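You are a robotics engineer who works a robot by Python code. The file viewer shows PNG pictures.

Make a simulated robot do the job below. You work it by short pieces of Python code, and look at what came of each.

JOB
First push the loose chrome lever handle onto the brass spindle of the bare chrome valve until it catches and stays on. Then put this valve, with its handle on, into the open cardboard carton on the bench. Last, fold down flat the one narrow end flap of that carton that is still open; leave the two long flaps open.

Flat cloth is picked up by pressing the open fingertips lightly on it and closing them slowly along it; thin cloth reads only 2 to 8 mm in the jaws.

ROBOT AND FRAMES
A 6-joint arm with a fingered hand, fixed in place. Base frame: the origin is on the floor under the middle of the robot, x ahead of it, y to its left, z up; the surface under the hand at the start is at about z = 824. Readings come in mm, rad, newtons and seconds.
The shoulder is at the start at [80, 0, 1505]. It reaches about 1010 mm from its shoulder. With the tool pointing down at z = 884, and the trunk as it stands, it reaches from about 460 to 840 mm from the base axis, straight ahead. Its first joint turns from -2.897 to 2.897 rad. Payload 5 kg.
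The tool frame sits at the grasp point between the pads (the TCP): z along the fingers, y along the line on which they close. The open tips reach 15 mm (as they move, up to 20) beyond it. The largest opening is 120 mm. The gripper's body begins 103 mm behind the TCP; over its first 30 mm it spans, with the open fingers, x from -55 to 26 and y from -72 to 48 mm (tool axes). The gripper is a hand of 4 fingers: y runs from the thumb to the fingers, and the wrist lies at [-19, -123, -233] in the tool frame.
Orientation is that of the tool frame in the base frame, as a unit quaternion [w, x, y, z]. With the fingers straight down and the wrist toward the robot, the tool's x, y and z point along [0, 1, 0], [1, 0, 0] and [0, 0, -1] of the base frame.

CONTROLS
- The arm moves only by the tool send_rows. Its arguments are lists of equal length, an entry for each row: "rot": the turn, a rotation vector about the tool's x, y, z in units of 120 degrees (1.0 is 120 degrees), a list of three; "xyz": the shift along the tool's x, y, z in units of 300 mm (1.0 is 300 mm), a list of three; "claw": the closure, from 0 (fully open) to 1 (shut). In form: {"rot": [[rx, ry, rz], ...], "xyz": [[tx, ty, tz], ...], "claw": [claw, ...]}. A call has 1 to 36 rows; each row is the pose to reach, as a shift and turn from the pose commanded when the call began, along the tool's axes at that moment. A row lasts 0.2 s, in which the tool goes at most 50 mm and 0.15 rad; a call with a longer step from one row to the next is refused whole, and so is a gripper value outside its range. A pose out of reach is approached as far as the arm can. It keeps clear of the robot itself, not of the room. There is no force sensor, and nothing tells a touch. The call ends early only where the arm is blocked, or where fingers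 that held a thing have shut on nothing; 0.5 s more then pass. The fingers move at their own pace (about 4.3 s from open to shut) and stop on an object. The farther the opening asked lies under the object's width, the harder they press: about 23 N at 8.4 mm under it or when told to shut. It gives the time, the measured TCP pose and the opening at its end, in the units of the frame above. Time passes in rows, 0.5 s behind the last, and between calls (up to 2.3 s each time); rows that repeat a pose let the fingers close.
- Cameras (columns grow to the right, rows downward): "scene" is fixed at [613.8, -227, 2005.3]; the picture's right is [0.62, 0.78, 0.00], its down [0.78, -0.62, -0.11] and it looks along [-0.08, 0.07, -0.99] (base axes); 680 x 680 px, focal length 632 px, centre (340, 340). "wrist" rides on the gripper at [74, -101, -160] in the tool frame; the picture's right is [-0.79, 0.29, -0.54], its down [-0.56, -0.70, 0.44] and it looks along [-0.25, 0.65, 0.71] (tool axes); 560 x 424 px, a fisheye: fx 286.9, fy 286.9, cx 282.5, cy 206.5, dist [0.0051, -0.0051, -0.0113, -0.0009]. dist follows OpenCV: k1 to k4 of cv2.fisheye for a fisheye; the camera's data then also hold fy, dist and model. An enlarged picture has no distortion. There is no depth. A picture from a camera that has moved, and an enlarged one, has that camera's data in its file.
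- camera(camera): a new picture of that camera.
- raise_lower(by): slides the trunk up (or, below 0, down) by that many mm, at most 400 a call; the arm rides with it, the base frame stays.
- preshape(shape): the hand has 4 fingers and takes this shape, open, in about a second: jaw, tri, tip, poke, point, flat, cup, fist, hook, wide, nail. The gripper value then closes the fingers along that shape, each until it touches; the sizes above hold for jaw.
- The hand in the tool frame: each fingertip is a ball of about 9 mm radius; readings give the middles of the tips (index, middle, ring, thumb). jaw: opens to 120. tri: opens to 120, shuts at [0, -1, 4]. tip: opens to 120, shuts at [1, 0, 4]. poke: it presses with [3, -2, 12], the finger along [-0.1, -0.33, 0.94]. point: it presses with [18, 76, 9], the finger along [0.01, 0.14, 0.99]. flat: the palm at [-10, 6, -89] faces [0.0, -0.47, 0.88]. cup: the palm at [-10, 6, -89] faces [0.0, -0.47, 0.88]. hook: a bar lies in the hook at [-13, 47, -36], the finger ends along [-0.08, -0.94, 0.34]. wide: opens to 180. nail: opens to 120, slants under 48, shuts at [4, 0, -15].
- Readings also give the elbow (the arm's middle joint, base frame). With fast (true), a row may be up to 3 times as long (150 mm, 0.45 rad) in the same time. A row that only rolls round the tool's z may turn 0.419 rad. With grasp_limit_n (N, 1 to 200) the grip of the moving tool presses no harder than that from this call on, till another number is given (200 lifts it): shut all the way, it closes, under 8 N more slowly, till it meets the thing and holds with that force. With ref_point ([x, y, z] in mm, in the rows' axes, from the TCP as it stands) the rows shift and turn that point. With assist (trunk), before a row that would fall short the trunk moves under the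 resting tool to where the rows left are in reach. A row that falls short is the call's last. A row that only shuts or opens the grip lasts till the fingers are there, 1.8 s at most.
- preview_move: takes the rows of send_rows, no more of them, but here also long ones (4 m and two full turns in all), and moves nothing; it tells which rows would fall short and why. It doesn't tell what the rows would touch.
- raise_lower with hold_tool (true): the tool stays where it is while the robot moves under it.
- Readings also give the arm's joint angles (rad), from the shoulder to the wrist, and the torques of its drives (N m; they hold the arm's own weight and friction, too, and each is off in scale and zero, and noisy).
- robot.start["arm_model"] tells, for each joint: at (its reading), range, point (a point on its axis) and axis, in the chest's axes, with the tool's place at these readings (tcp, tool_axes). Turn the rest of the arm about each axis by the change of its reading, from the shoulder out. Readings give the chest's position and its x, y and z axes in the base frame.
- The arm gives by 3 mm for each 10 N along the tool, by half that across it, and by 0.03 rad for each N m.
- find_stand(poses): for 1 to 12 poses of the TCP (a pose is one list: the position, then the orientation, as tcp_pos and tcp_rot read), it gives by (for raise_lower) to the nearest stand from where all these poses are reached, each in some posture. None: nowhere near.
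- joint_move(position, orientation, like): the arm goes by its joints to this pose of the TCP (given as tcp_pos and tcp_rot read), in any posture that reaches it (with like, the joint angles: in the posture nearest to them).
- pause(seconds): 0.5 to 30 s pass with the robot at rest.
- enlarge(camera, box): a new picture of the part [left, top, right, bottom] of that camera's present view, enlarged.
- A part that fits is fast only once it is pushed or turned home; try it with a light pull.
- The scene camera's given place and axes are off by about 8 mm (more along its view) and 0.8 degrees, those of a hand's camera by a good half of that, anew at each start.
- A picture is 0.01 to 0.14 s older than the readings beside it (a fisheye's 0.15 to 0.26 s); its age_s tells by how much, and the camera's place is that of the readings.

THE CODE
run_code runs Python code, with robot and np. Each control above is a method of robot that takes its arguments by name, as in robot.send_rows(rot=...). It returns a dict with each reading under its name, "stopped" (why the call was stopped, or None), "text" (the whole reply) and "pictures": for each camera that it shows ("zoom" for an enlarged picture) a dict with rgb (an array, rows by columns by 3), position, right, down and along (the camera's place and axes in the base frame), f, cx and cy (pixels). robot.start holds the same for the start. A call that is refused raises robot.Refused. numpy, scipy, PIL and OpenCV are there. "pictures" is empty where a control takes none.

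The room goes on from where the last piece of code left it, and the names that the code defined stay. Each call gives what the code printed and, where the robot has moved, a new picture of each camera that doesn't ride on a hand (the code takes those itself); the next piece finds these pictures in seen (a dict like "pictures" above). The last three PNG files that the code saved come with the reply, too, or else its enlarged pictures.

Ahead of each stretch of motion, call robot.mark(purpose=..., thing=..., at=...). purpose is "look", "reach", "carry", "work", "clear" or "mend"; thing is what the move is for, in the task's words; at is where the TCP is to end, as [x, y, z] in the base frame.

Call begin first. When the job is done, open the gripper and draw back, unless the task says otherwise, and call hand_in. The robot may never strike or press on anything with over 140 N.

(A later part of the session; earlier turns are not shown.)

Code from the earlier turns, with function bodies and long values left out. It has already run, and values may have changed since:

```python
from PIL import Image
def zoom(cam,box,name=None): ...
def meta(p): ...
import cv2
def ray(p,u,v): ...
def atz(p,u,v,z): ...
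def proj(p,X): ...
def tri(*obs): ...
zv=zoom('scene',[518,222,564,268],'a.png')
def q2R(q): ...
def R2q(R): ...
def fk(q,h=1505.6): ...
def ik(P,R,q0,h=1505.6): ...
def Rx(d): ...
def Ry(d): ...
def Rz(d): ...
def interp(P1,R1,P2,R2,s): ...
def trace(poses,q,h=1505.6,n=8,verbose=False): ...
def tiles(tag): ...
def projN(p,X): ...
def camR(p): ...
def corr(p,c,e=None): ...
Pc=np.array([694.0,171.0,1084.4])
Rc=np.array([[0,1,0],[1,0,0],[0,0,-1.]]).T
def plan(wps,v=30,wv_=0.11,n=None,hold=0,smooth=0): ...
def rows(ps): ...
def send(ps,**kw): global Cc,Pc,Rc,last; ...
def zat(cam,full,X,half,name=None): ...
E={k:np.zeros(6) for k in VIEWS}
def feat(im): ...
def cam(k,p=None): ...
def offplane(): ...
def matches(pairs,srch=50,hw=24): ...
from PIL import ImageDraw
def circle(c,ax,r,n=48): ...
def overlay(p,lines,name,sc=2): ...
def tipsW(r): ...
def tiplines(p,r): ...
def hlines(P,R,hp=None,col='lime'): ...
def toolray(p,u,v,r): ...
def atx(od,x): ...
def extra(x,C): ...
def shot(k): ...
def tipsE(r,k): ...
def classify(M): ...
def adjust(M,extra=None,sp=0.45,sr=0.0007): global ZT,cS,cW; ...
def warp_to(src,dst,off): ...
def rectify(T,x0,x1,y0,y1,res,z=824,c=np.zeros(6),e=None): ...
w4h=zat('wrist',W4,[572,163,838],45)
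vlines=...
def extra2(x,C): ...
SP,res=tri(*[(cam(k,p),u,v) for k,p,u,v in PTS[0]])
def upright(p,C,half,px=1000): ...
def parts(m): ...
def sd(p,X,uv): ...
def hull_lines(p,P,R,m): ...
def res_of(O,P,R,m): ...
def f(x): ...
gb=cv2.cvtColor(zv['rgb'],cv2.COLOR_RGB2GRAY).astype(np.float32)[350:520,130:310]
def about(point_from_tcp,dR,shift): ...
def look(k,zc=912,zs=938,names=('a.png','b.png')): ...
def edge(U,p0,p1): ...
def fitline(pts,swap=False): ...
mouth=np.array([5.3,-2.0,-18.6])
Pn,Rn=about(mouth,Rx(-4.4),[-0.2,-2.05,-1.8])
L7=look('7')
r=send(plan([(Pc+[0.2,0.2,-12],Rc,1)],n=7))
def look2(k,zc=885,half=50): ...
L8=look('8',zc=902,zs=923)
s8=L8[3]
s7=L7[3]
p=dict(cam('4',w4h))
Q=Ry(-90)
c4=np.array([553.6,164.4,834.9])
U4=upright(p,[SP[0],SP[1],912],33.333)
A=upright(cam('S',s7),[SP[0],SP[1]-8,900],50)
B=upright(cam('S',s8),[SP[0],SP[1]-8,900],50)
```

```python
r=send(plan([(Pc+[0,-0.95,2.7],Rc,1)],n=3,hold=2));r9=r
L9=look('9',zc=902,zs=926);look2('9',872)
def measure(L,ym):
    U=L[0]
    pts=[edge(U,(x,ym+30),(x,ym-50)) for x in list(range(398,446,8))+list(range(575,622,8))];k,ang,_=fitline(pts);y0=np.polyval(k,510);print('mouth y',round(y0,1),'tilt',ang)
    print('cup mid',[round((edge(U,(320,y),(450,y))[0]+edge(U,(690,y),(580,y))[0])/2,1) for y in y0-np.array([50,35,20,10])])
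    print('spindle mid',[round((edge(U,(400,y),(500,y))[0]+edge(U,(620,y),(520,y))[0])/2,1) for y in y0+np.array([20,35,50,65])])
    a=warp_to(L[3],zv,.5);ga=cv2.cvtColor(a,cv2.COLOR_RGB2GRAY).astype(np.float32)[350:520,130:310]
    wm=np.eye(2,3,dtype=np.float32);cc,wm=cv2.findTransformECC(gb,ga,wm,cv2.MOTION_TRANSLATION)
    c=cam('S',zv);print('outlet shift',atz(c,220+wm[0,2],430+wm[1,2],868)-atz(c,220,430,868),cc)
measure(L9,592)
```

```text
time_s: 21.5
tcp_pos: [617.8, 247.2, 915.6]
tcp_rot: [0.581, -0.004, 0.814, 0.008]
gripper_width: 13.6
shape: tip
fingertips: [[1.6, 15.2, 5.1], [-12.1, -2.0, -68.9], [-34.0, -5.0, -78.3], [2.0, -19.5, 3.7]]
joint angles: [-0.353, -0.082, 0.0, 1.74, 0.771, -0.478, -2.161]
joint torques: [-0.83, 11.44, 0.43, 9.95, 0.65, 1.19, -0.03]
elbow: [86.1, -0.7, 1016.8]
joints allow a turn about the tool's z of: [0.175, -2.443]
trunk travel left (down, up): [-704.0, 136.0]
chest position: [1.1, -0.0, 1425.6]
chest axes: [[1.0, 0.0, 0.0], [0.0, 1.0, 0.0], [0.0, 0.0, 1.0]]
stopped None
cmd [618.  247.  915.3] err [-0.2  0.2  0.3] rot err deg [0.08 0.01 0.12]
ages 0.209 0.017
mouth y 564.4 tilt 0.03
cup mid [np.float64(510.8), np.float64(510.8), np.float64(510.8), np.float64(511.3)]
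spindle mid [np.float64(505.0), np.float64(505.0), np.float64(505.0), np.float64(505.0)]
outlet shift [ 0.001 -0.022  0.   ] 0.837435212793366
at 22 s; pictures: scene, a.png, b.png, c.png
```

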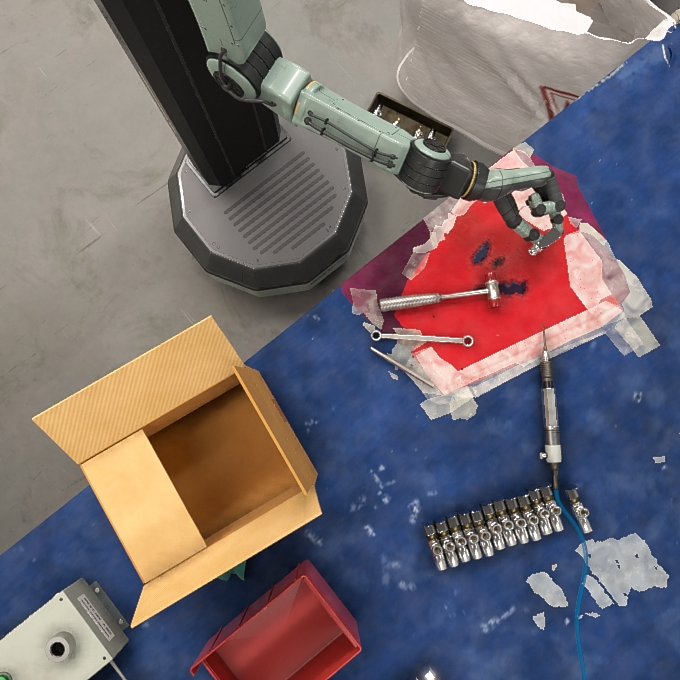

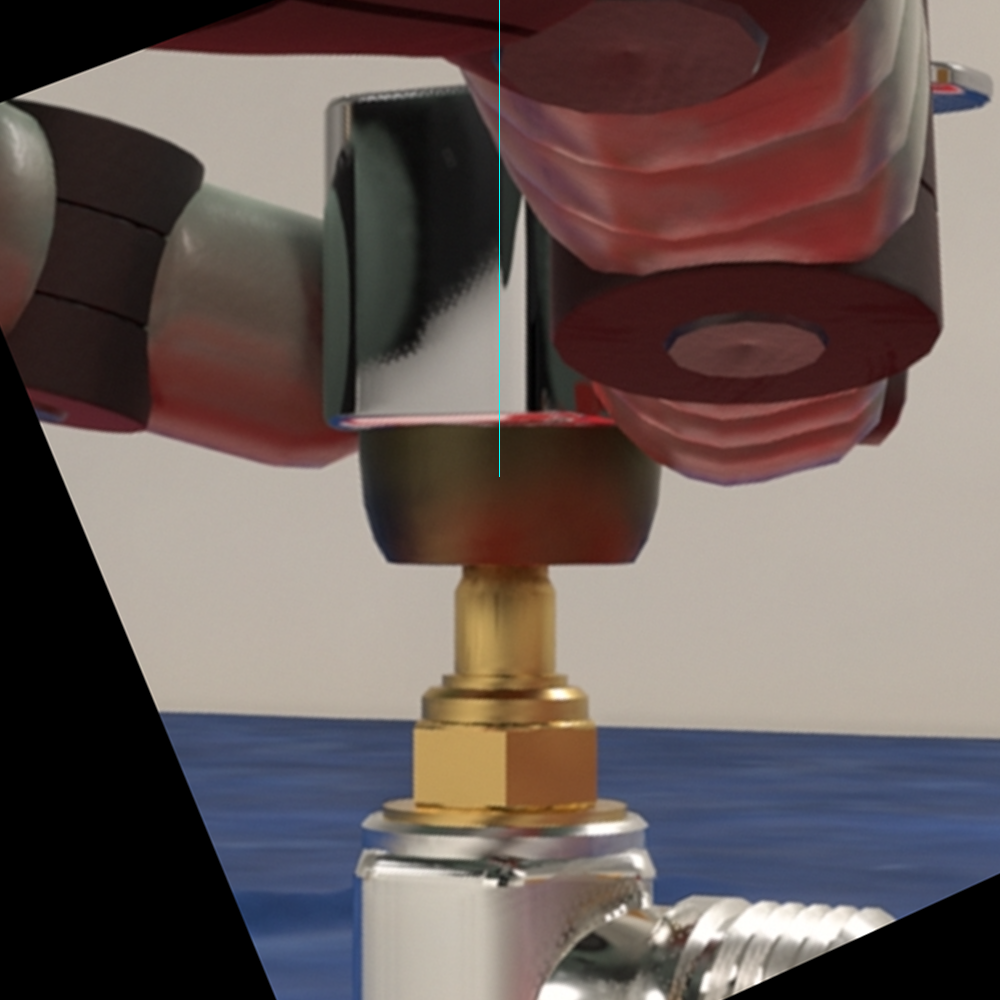

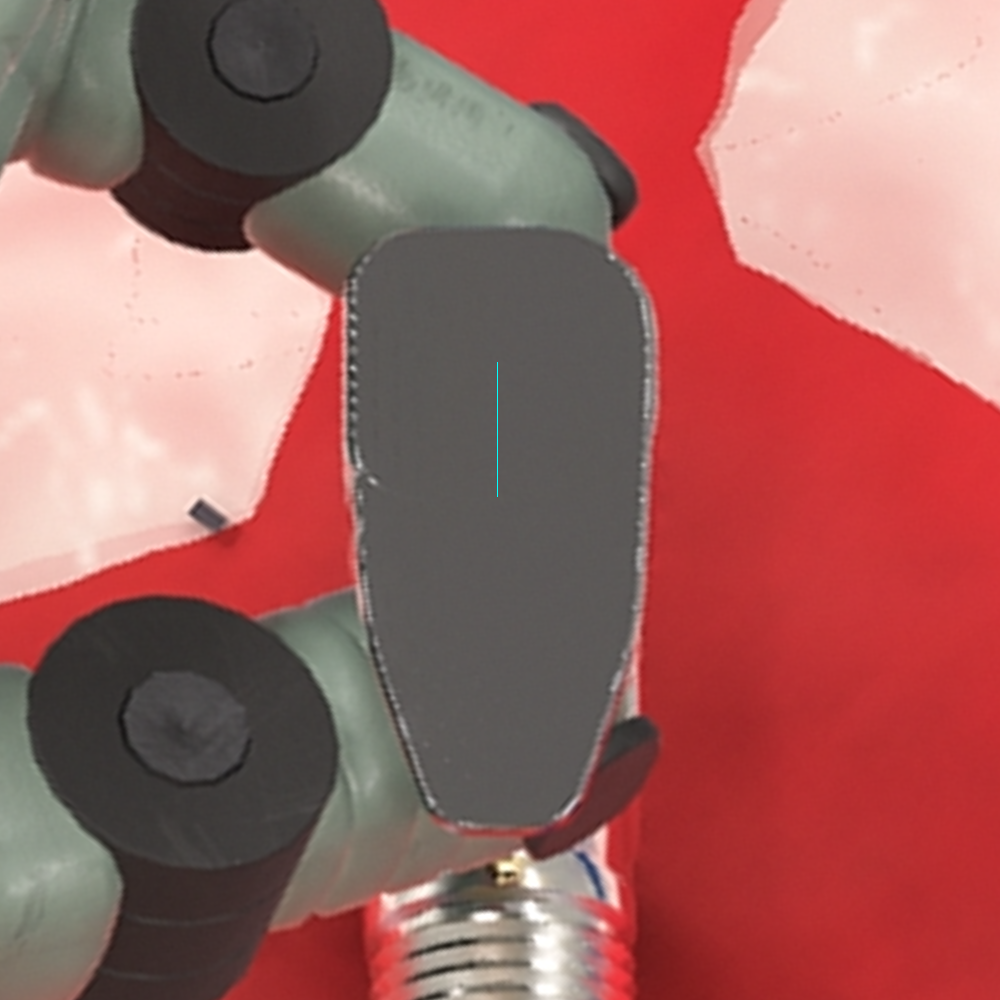

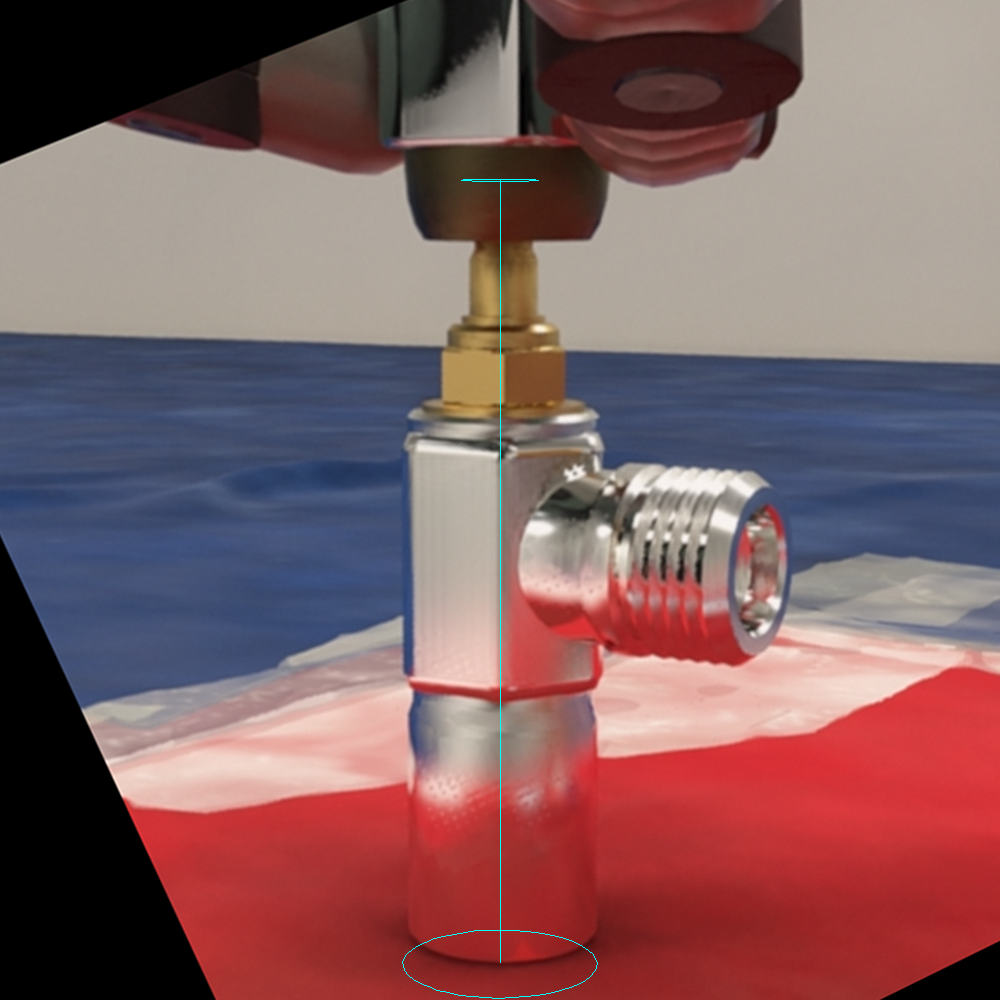

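```python
r=send(plan([(Pc+[0.0,0.15,-4.5],Rc,1)],n=5,hold=1));r10=r
L10=look('10',zc=900,zs=923);look2('10',872)
measure(L10,590)
```

```text
time_s: 23.1
tcp_pos: [618.8, 247.9, 912.1]
tcp_rot: [0.582, -0.003, 0.813, 0.009]
gripper_width: 14.5
shape: tip
fingertips: [[1.9, 14.0, 4.6], [-12.1, -2.0, -68.9], [-34.0, -5.0, -78.3], [1.1, -19.2, 2.6]]
joint angles: [-0.353, -0.082, 0.0, 1.73, 0.785, -0.471, -2.176]
joint torques: [-0.28, 9.27, -0.38, 8.34, 0.41, 0.34, 0.27]
elbow: [86.1, -0.7, 1016.8]
joints allow a turn about the tool's z of: [0.175, -2.443]
trunk travel left (down, up): [-704.0, 136.0]
chest position: [0.7, -0.2, 1425.6]
chest axes: [[1.0, 0.0, 0.0003], [0.0, 1.0, 0.0001], [-0.0003, -0.0001, 1.0]]
stopped None
cmd [618.  247.2 910.8] err [0.8 0.7 1.3] rot err deg [ 0.24 -0.15  0.09]
ages 0.213 0.021
mouth y 578.3 tilt 2.1
cup mid [np.float64(522.1), np.float64(521.8), np.float64(522.8), np.float64(522.3)]
spindle mid [np.float64(516.5), np.float64(516.8), np.float64(516.5), np.float64(516.8)]
outlet shift [-0.306 -0.055  0.   ] 0.837832906403752
at 23 s; pictures: scene, a.png, b.png, c.png
```

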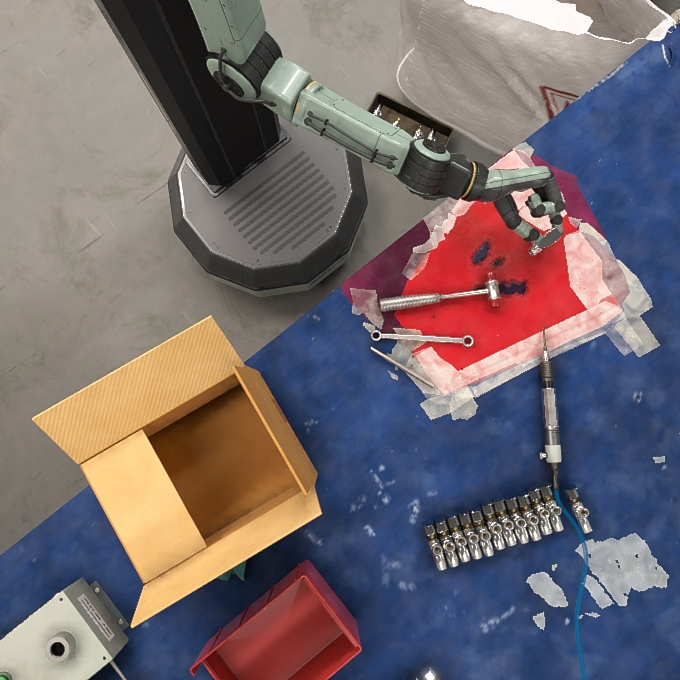

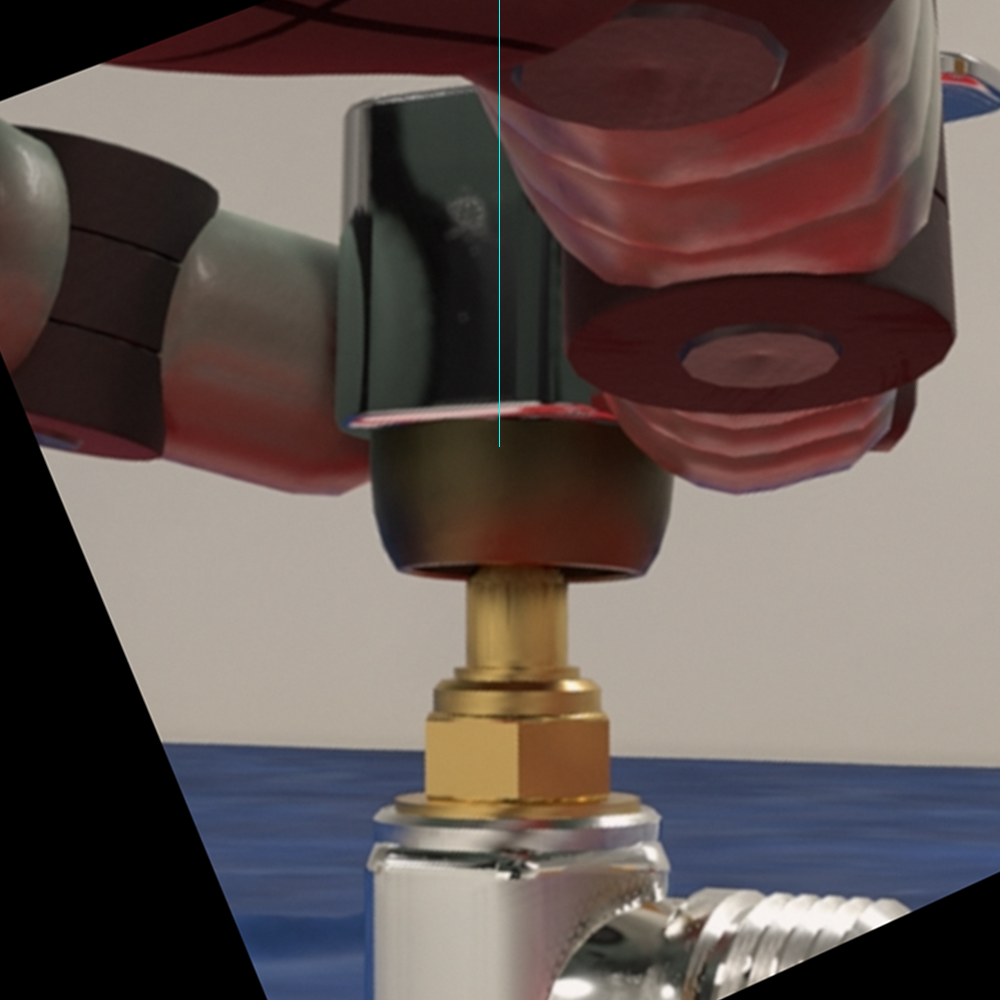

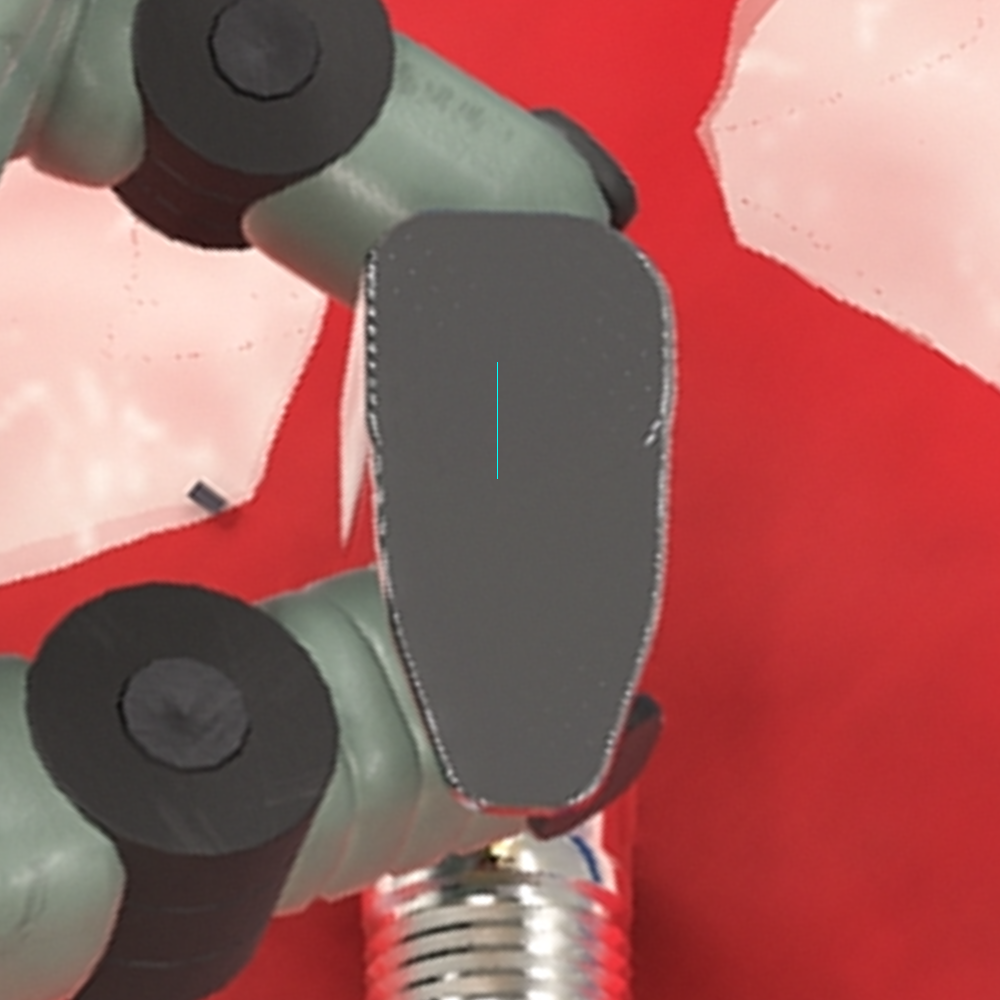

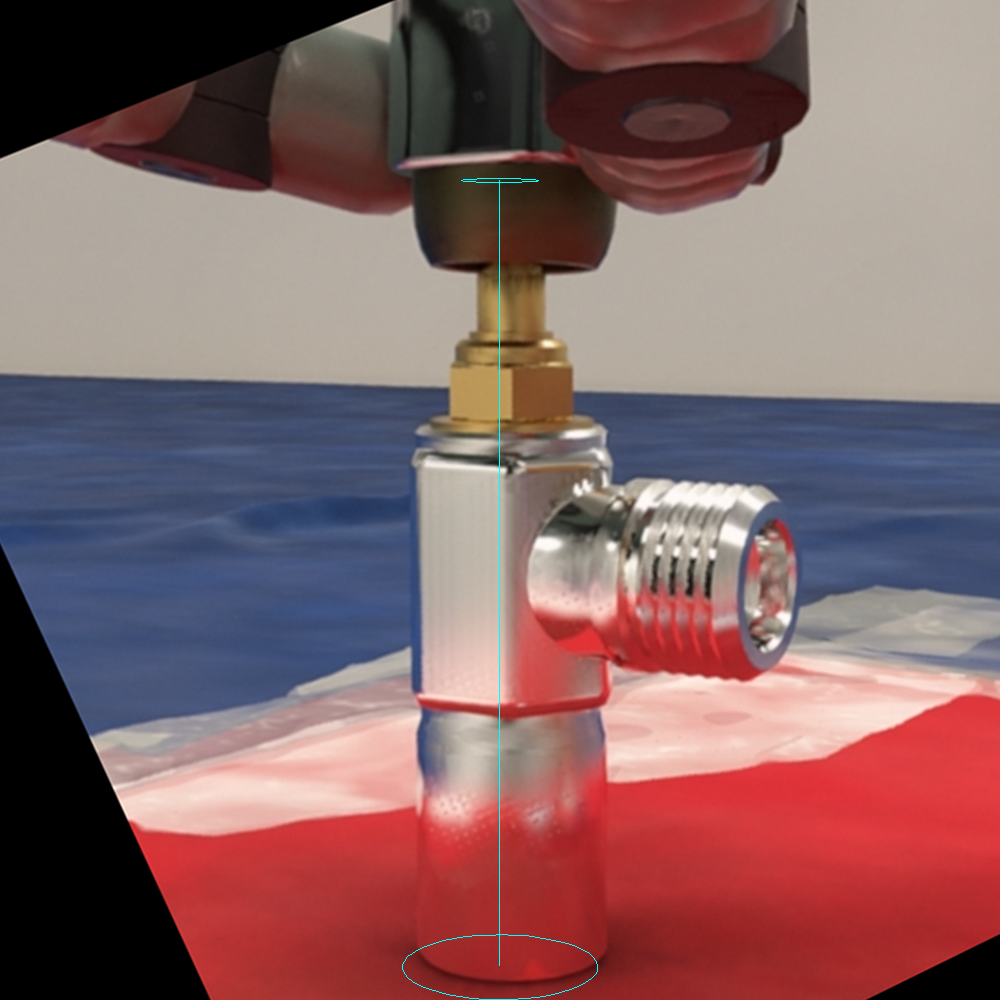

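```python
Pa=Pc+[-0.2,0.15,0]
ps=plan([([Pa[0],Pa[1],916.3],Rc,1)],n=4)+[(np.array([Pa[0],Pa[1],z]),Rc,1) for z in (916.0,915.6,915.3,915.2,915.2)]
r=send(ps);r11=r
L11=look('11',zc=902,zs=926);look2('11',872)
measure(L11,570)
```

```text
time_s: 25.0
tcp_pos: [618.4, 247.0, 914.2]
tcp_rot: [0.582, -0.004, 0.813, 0.01]
gripper_width: 13.9
shape: tip
fingertips: [[1.9, 14.0, 4.6], [-12.1, -2.0, -68.9], [-34.0, -5.0, -78.3], [2.7, -20.1, 4.1]]
joint angles: [-0.353, -0.084, 0.0, 1.742, 0.773, -0.48, -2.161]
joint torques: [-1.08, 11.2, -0.04, 9.38, 0.67, 0.96, 0.14]
elbow: [86.1, -0.7, 1016.8]
joints allow a turn about the tool's z of: [0.175, -2.443]
trunk travel left (down, up): [-704.0, 136.0]
chest position: [1.1, -0.0, 1425.6]
chest axes: [[1.0, 0.0, 0.0], [0.0, 1.0, 0.0], [0.0, 0.0, 1.0]]
stopped None
cmd [617.8 247.3 915.2] err [ 0.6 -0.3 -1. ] rot err deg [ 0.27 -0.15  0.25]
ages 0.217 0.025
mouth y 571.7 tilt 3.08
cup mid [np.float64(500.0), np.float64(499.2), np.float64(500.5), np.float64(500.5)]
spindle mid [np.float64(509.0), np.float64(508.7), np.float64(509.0), np.float64(509.0)]
outlet shift [-0.006 -0.055  0.   ] 0.8354281302444061
at 25 s; pictures: scene, a.png, b.png, c.png
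```

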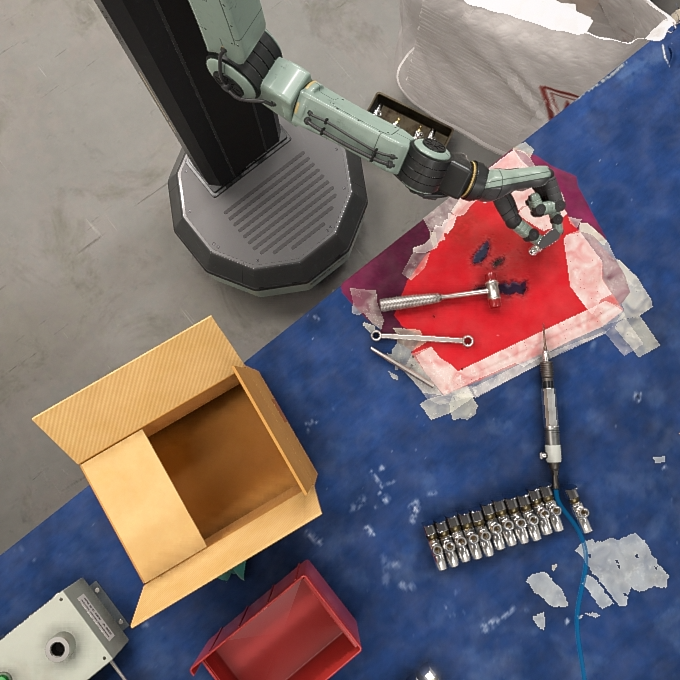

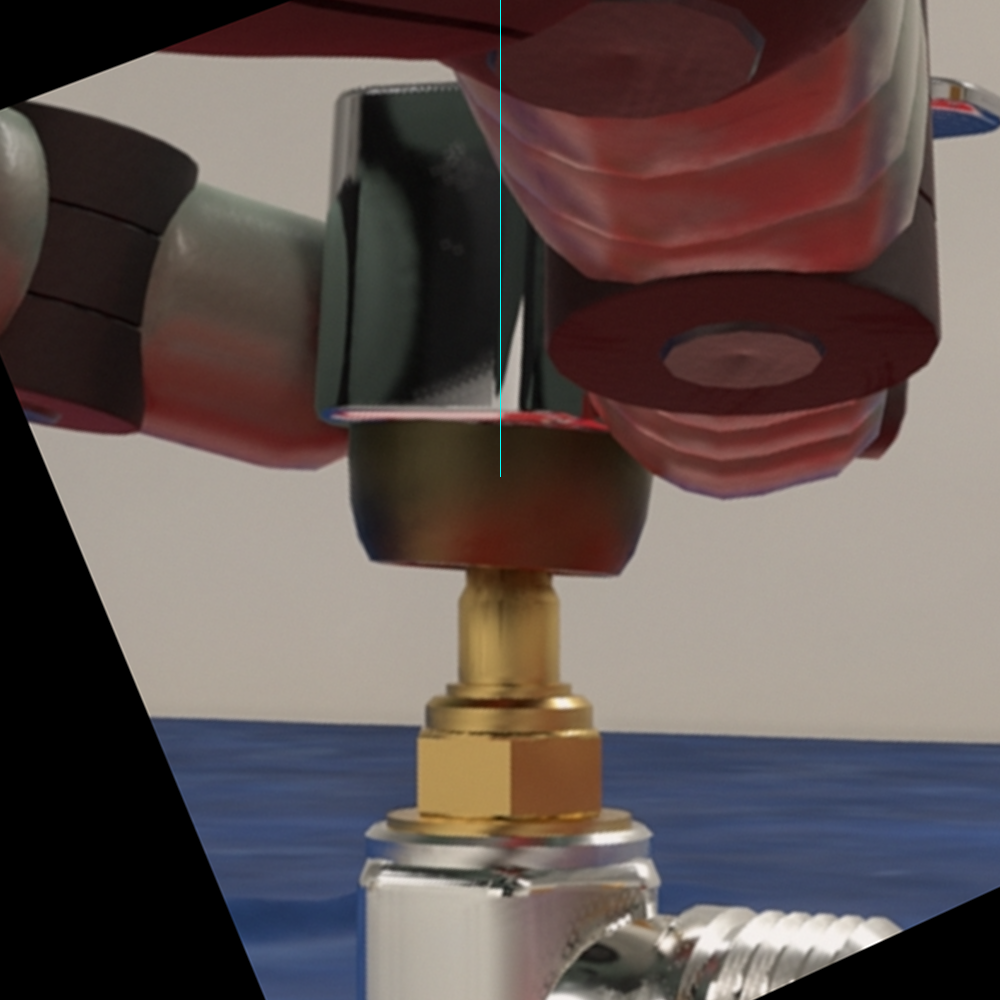

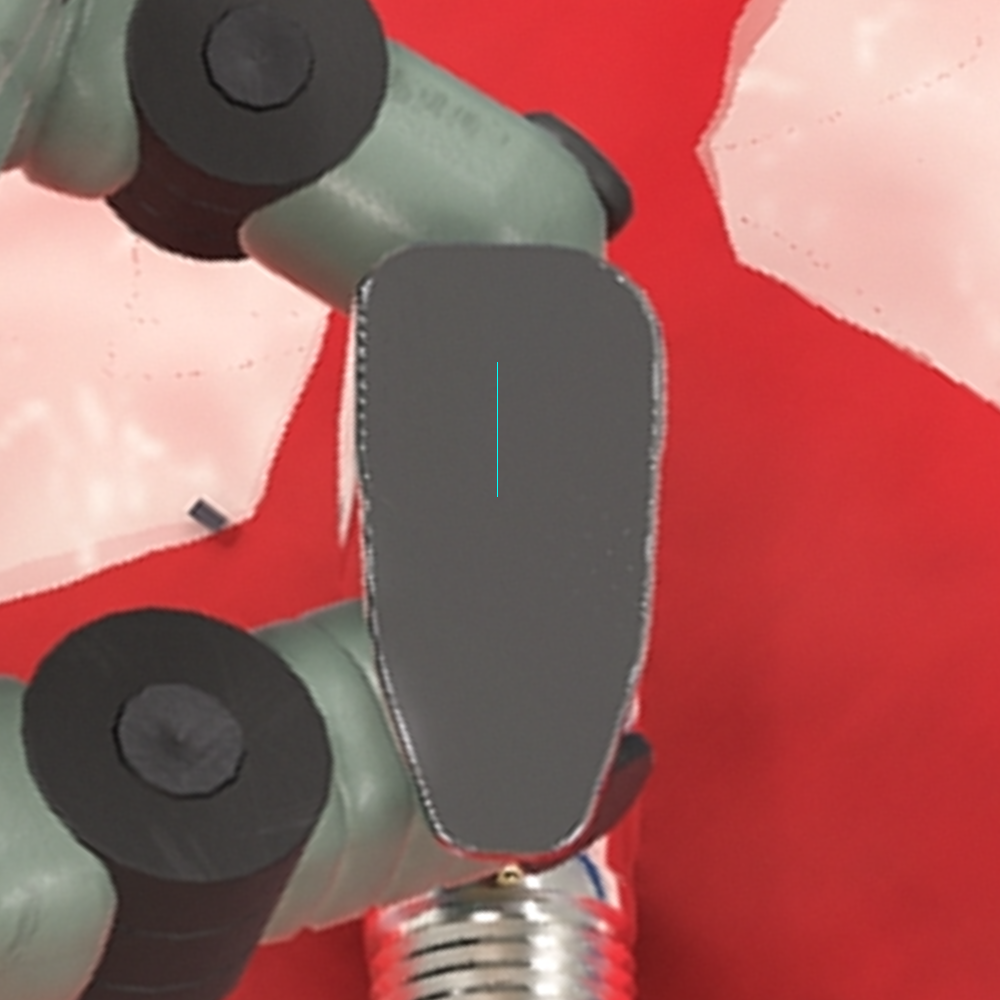

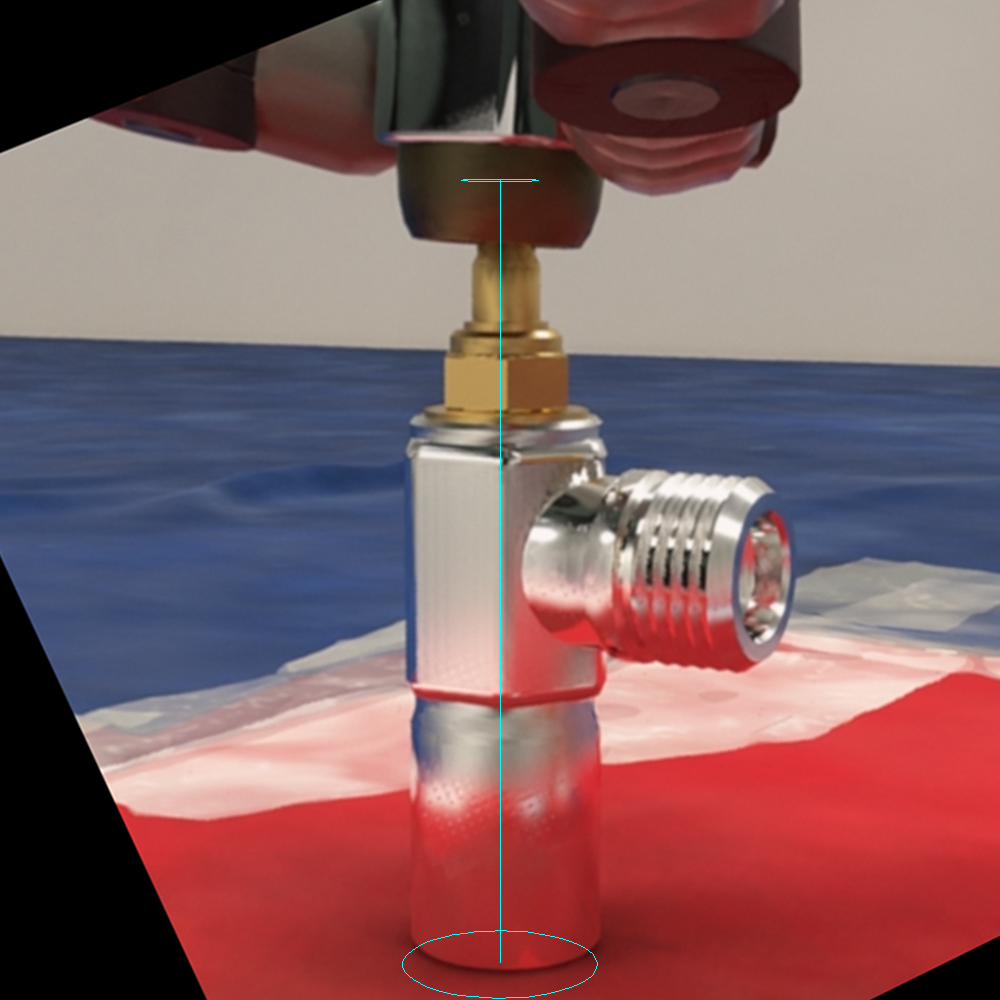

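```python
bore=np.array([5.3,-1.3,-9.5])
Pn,Rn=about(bore,Ry(-2.5)@Rx(-1.2),[0.13,-0.33,-0.9])
r=send(plan([(Pn,Rn,1)],n=4,hold=3));r12=r
L12=look('12',zc=902,zs=926)
measure(L12,575)
def prof(L,rowsy=(370,520)):
    im=L[1]['rgb'].astype(float)
    out=Image.fromarray(L[1]['rgb']).crop((310,200,690,700)).resize((1140,1000),Image.LANCZOS)
    d=ImageDraw.Draw(out)
    for x in (339.5,497.5,655.5): d.line([((x-310)*3,0),((x-310)*3,1000)],fill='cyan')
    out.save('c.png')
prof(L12)
```

```text
time_s: 26.5
tcp_pos: [617.7, 248.1, 913.5]
tcp_rot: [0.598, -0.012, 0.802, -0.001]
gripper_width: 14.5
shape: tip
fingertips: [[1.9, 14.0, 4.6], [-12.1, -2.0, -68.9], [-34.0, -5.0, -78.3], [2.0, -19.8, 3.2]]
joint angles: [-0.363, -0.087, 0.0, 1.728, 0.791, -0.44, -2.225]
joint torques: [-1.38, 11.13, -0.03, 10.05, 0.62, 1.09, 0.06]
elbow: [82.6, 1.6, 1014.1]
joints allow a turn about the tool's z of: [0.175, -2.618]
trunk travel left (down, up): [-704.0, 136.0]
chest position: [1.0, -0.0, 1425.6]
chest axes: [[1.0, 0.0, 0.0], [0.0, 1.0, 0.0], [0.0, 0.0, 1.0]]
stopped None
cmd [617.5 247.2 914. ] err [ 0.2  0.9 -0.5] rot err deg [-0.08  0.11  0.28]
ages 0.221 0.029
mouth y 587.5 tilt 0.63
cup mid [np.float64(520.8), np.float64(521.1), np.float64(521.0), np.float64(521.3)]
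spindle mid [np.float64(509.5), np.float64(509.2), np.float64(509.5), np.float64(509.5)]
outlet shift [ 0.016 -0.041  0.   ] 0.8315928650131946
at 27 s; pictures: scene, a.png, b.png, c.png
```

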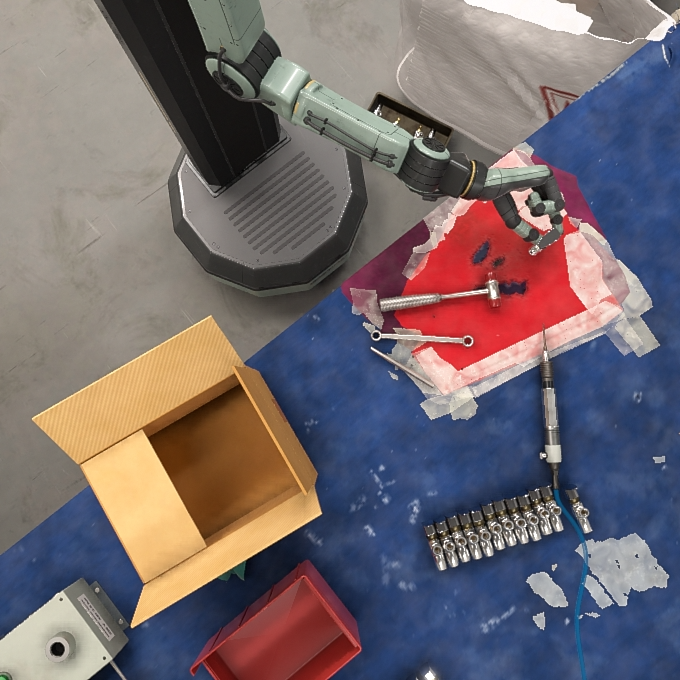

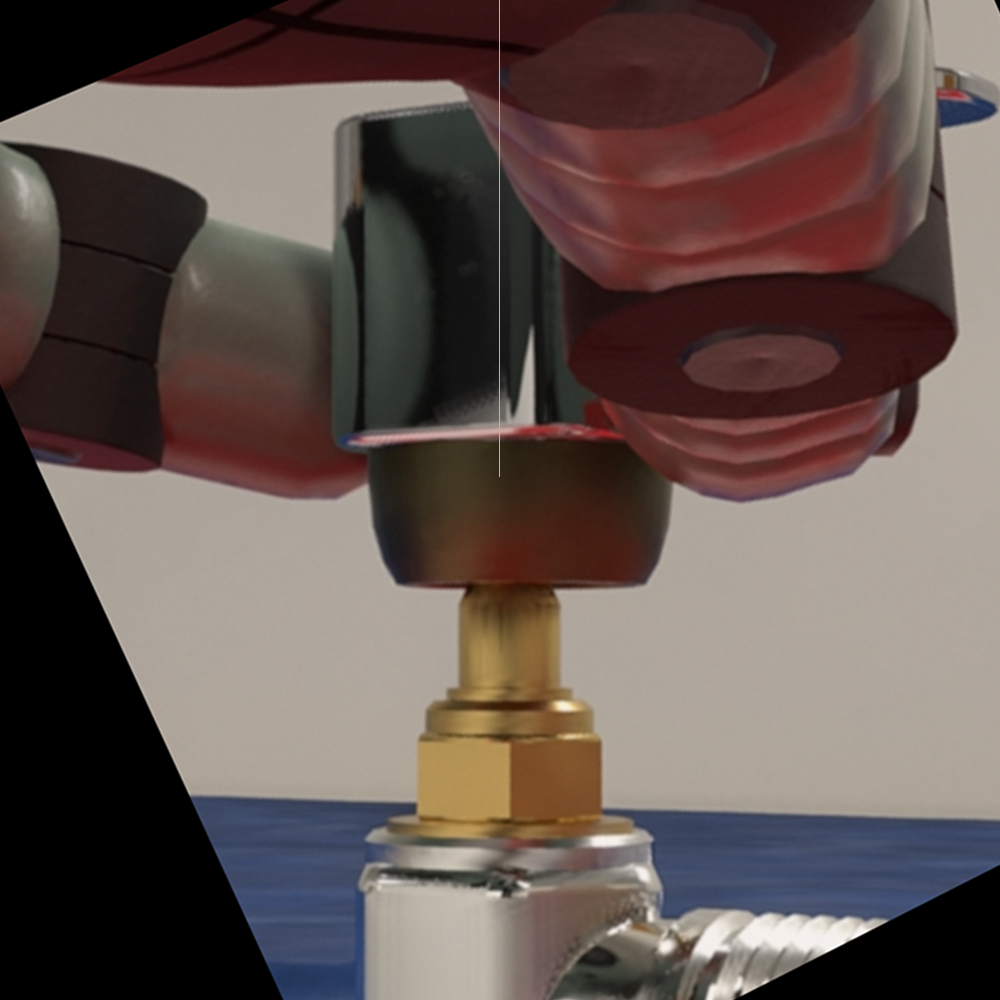

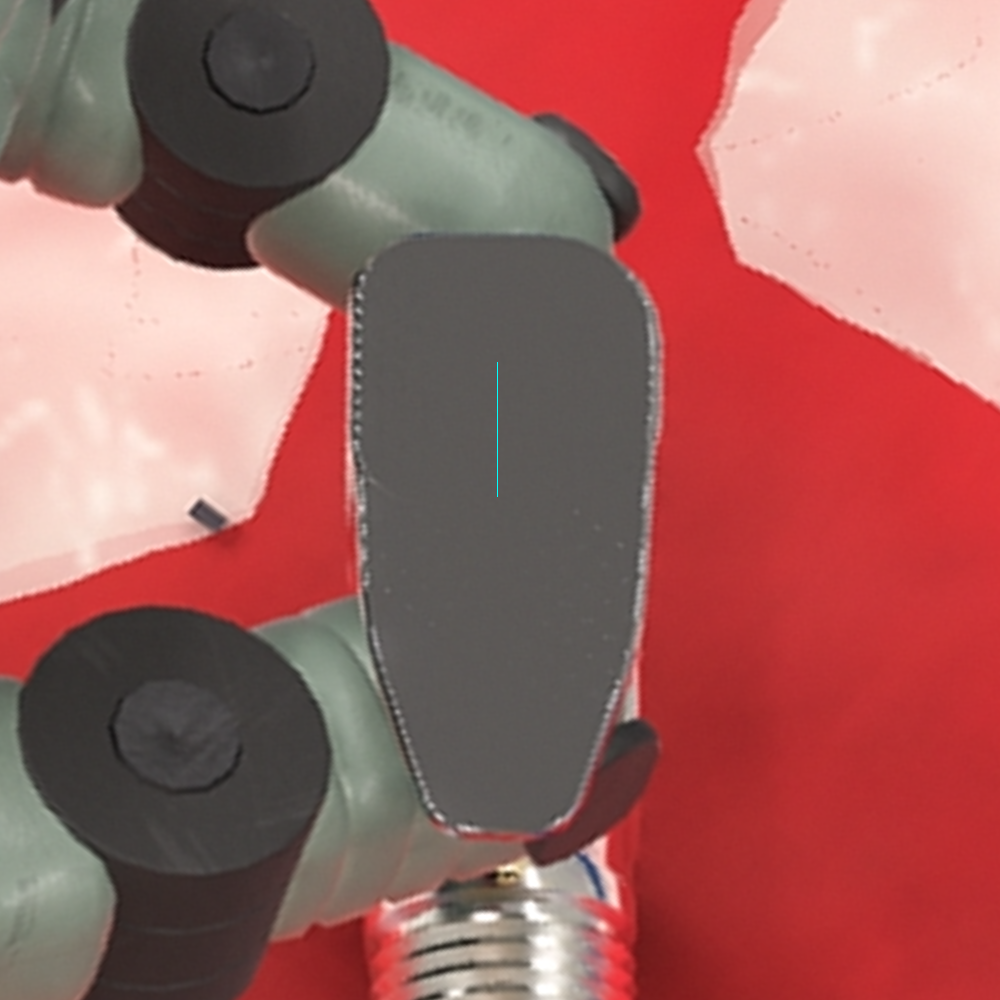

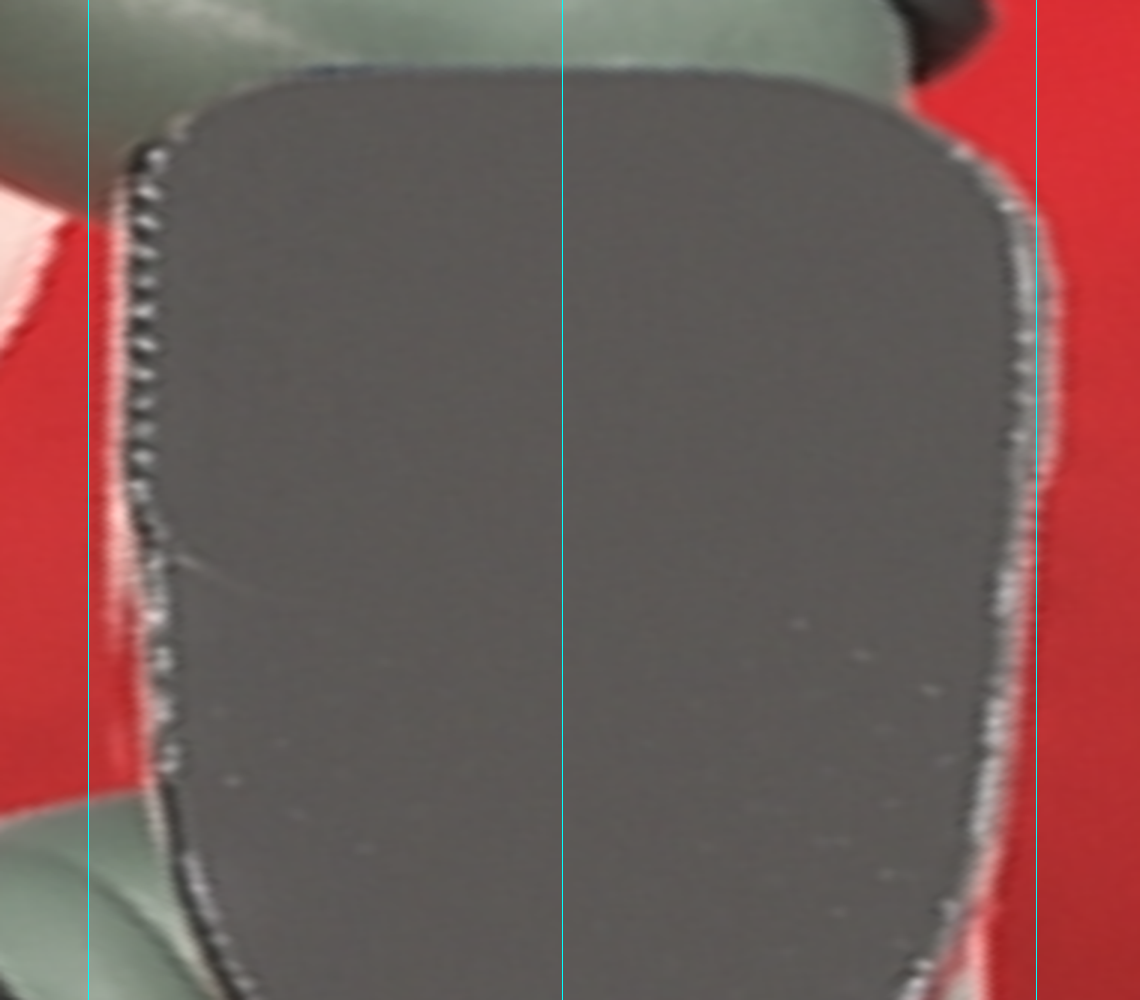

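```python
r=send(plan([(Pc+[-0.45,0.62,-0.2],Rc,1)],n=2,hold=2));r13=r
L13=look('13',zc=902,zs=926)
measure(L13,585);prof(L13)
```

```text
time_s: 27.4
tcp_pos: [616.9, 248.9, 913.8]
tcp_rot: [0.598, -0.012, 0.802, -0.001]
gripper_width: 14.5
shape: tip
fingertips: [[1.9, 14.0, 4.6], [-12.1, -2.0, -68.9], [-34.0, -5.0, -78.3], [2.0, -19.8, 3.2]]
joint angles: [-0.365, -0.089, 0.0, 1.728, 0.789, -0.438, -2.222]
joint torques: [-0.85, 11.09, 0.21, 10.28, 0.57, 1.1, 0.17]
elbow: [82.0, 1.9, 1016.2]
joints allow a turn about the tool's z of: [0.175, -2.618]
trunk travel left (down, up): [-704.0, 136.0]
chest position: [1.1, -0.0, 1425.6]
chest axes: [[1.0, 0.0, -0.0001], [0.0, 1.0, -0.0001], [0.0001, 0.0001, 1.0]]
stopped None
cmd [617.1 247.8 913.8] err [-0.2  1.1 -0. ] rot err deg [-0.08  0.11  0.28]
ages 0.223 0.031
mouth y 590.3 tilt 0.24
cup mid [np.float64(512.5), np.float64(512.3), np.float64(512.5), np.float64(512.5)]
spindle mid [np.float64(515.5), np.float64(515.3), np.float64(515.3), np.float64(515.3)]
outlet shift [ 0.007 -0.041  0.   ] 0.819084788962
at 27 s; pictures: scene, a.png, b.png, c.png
```

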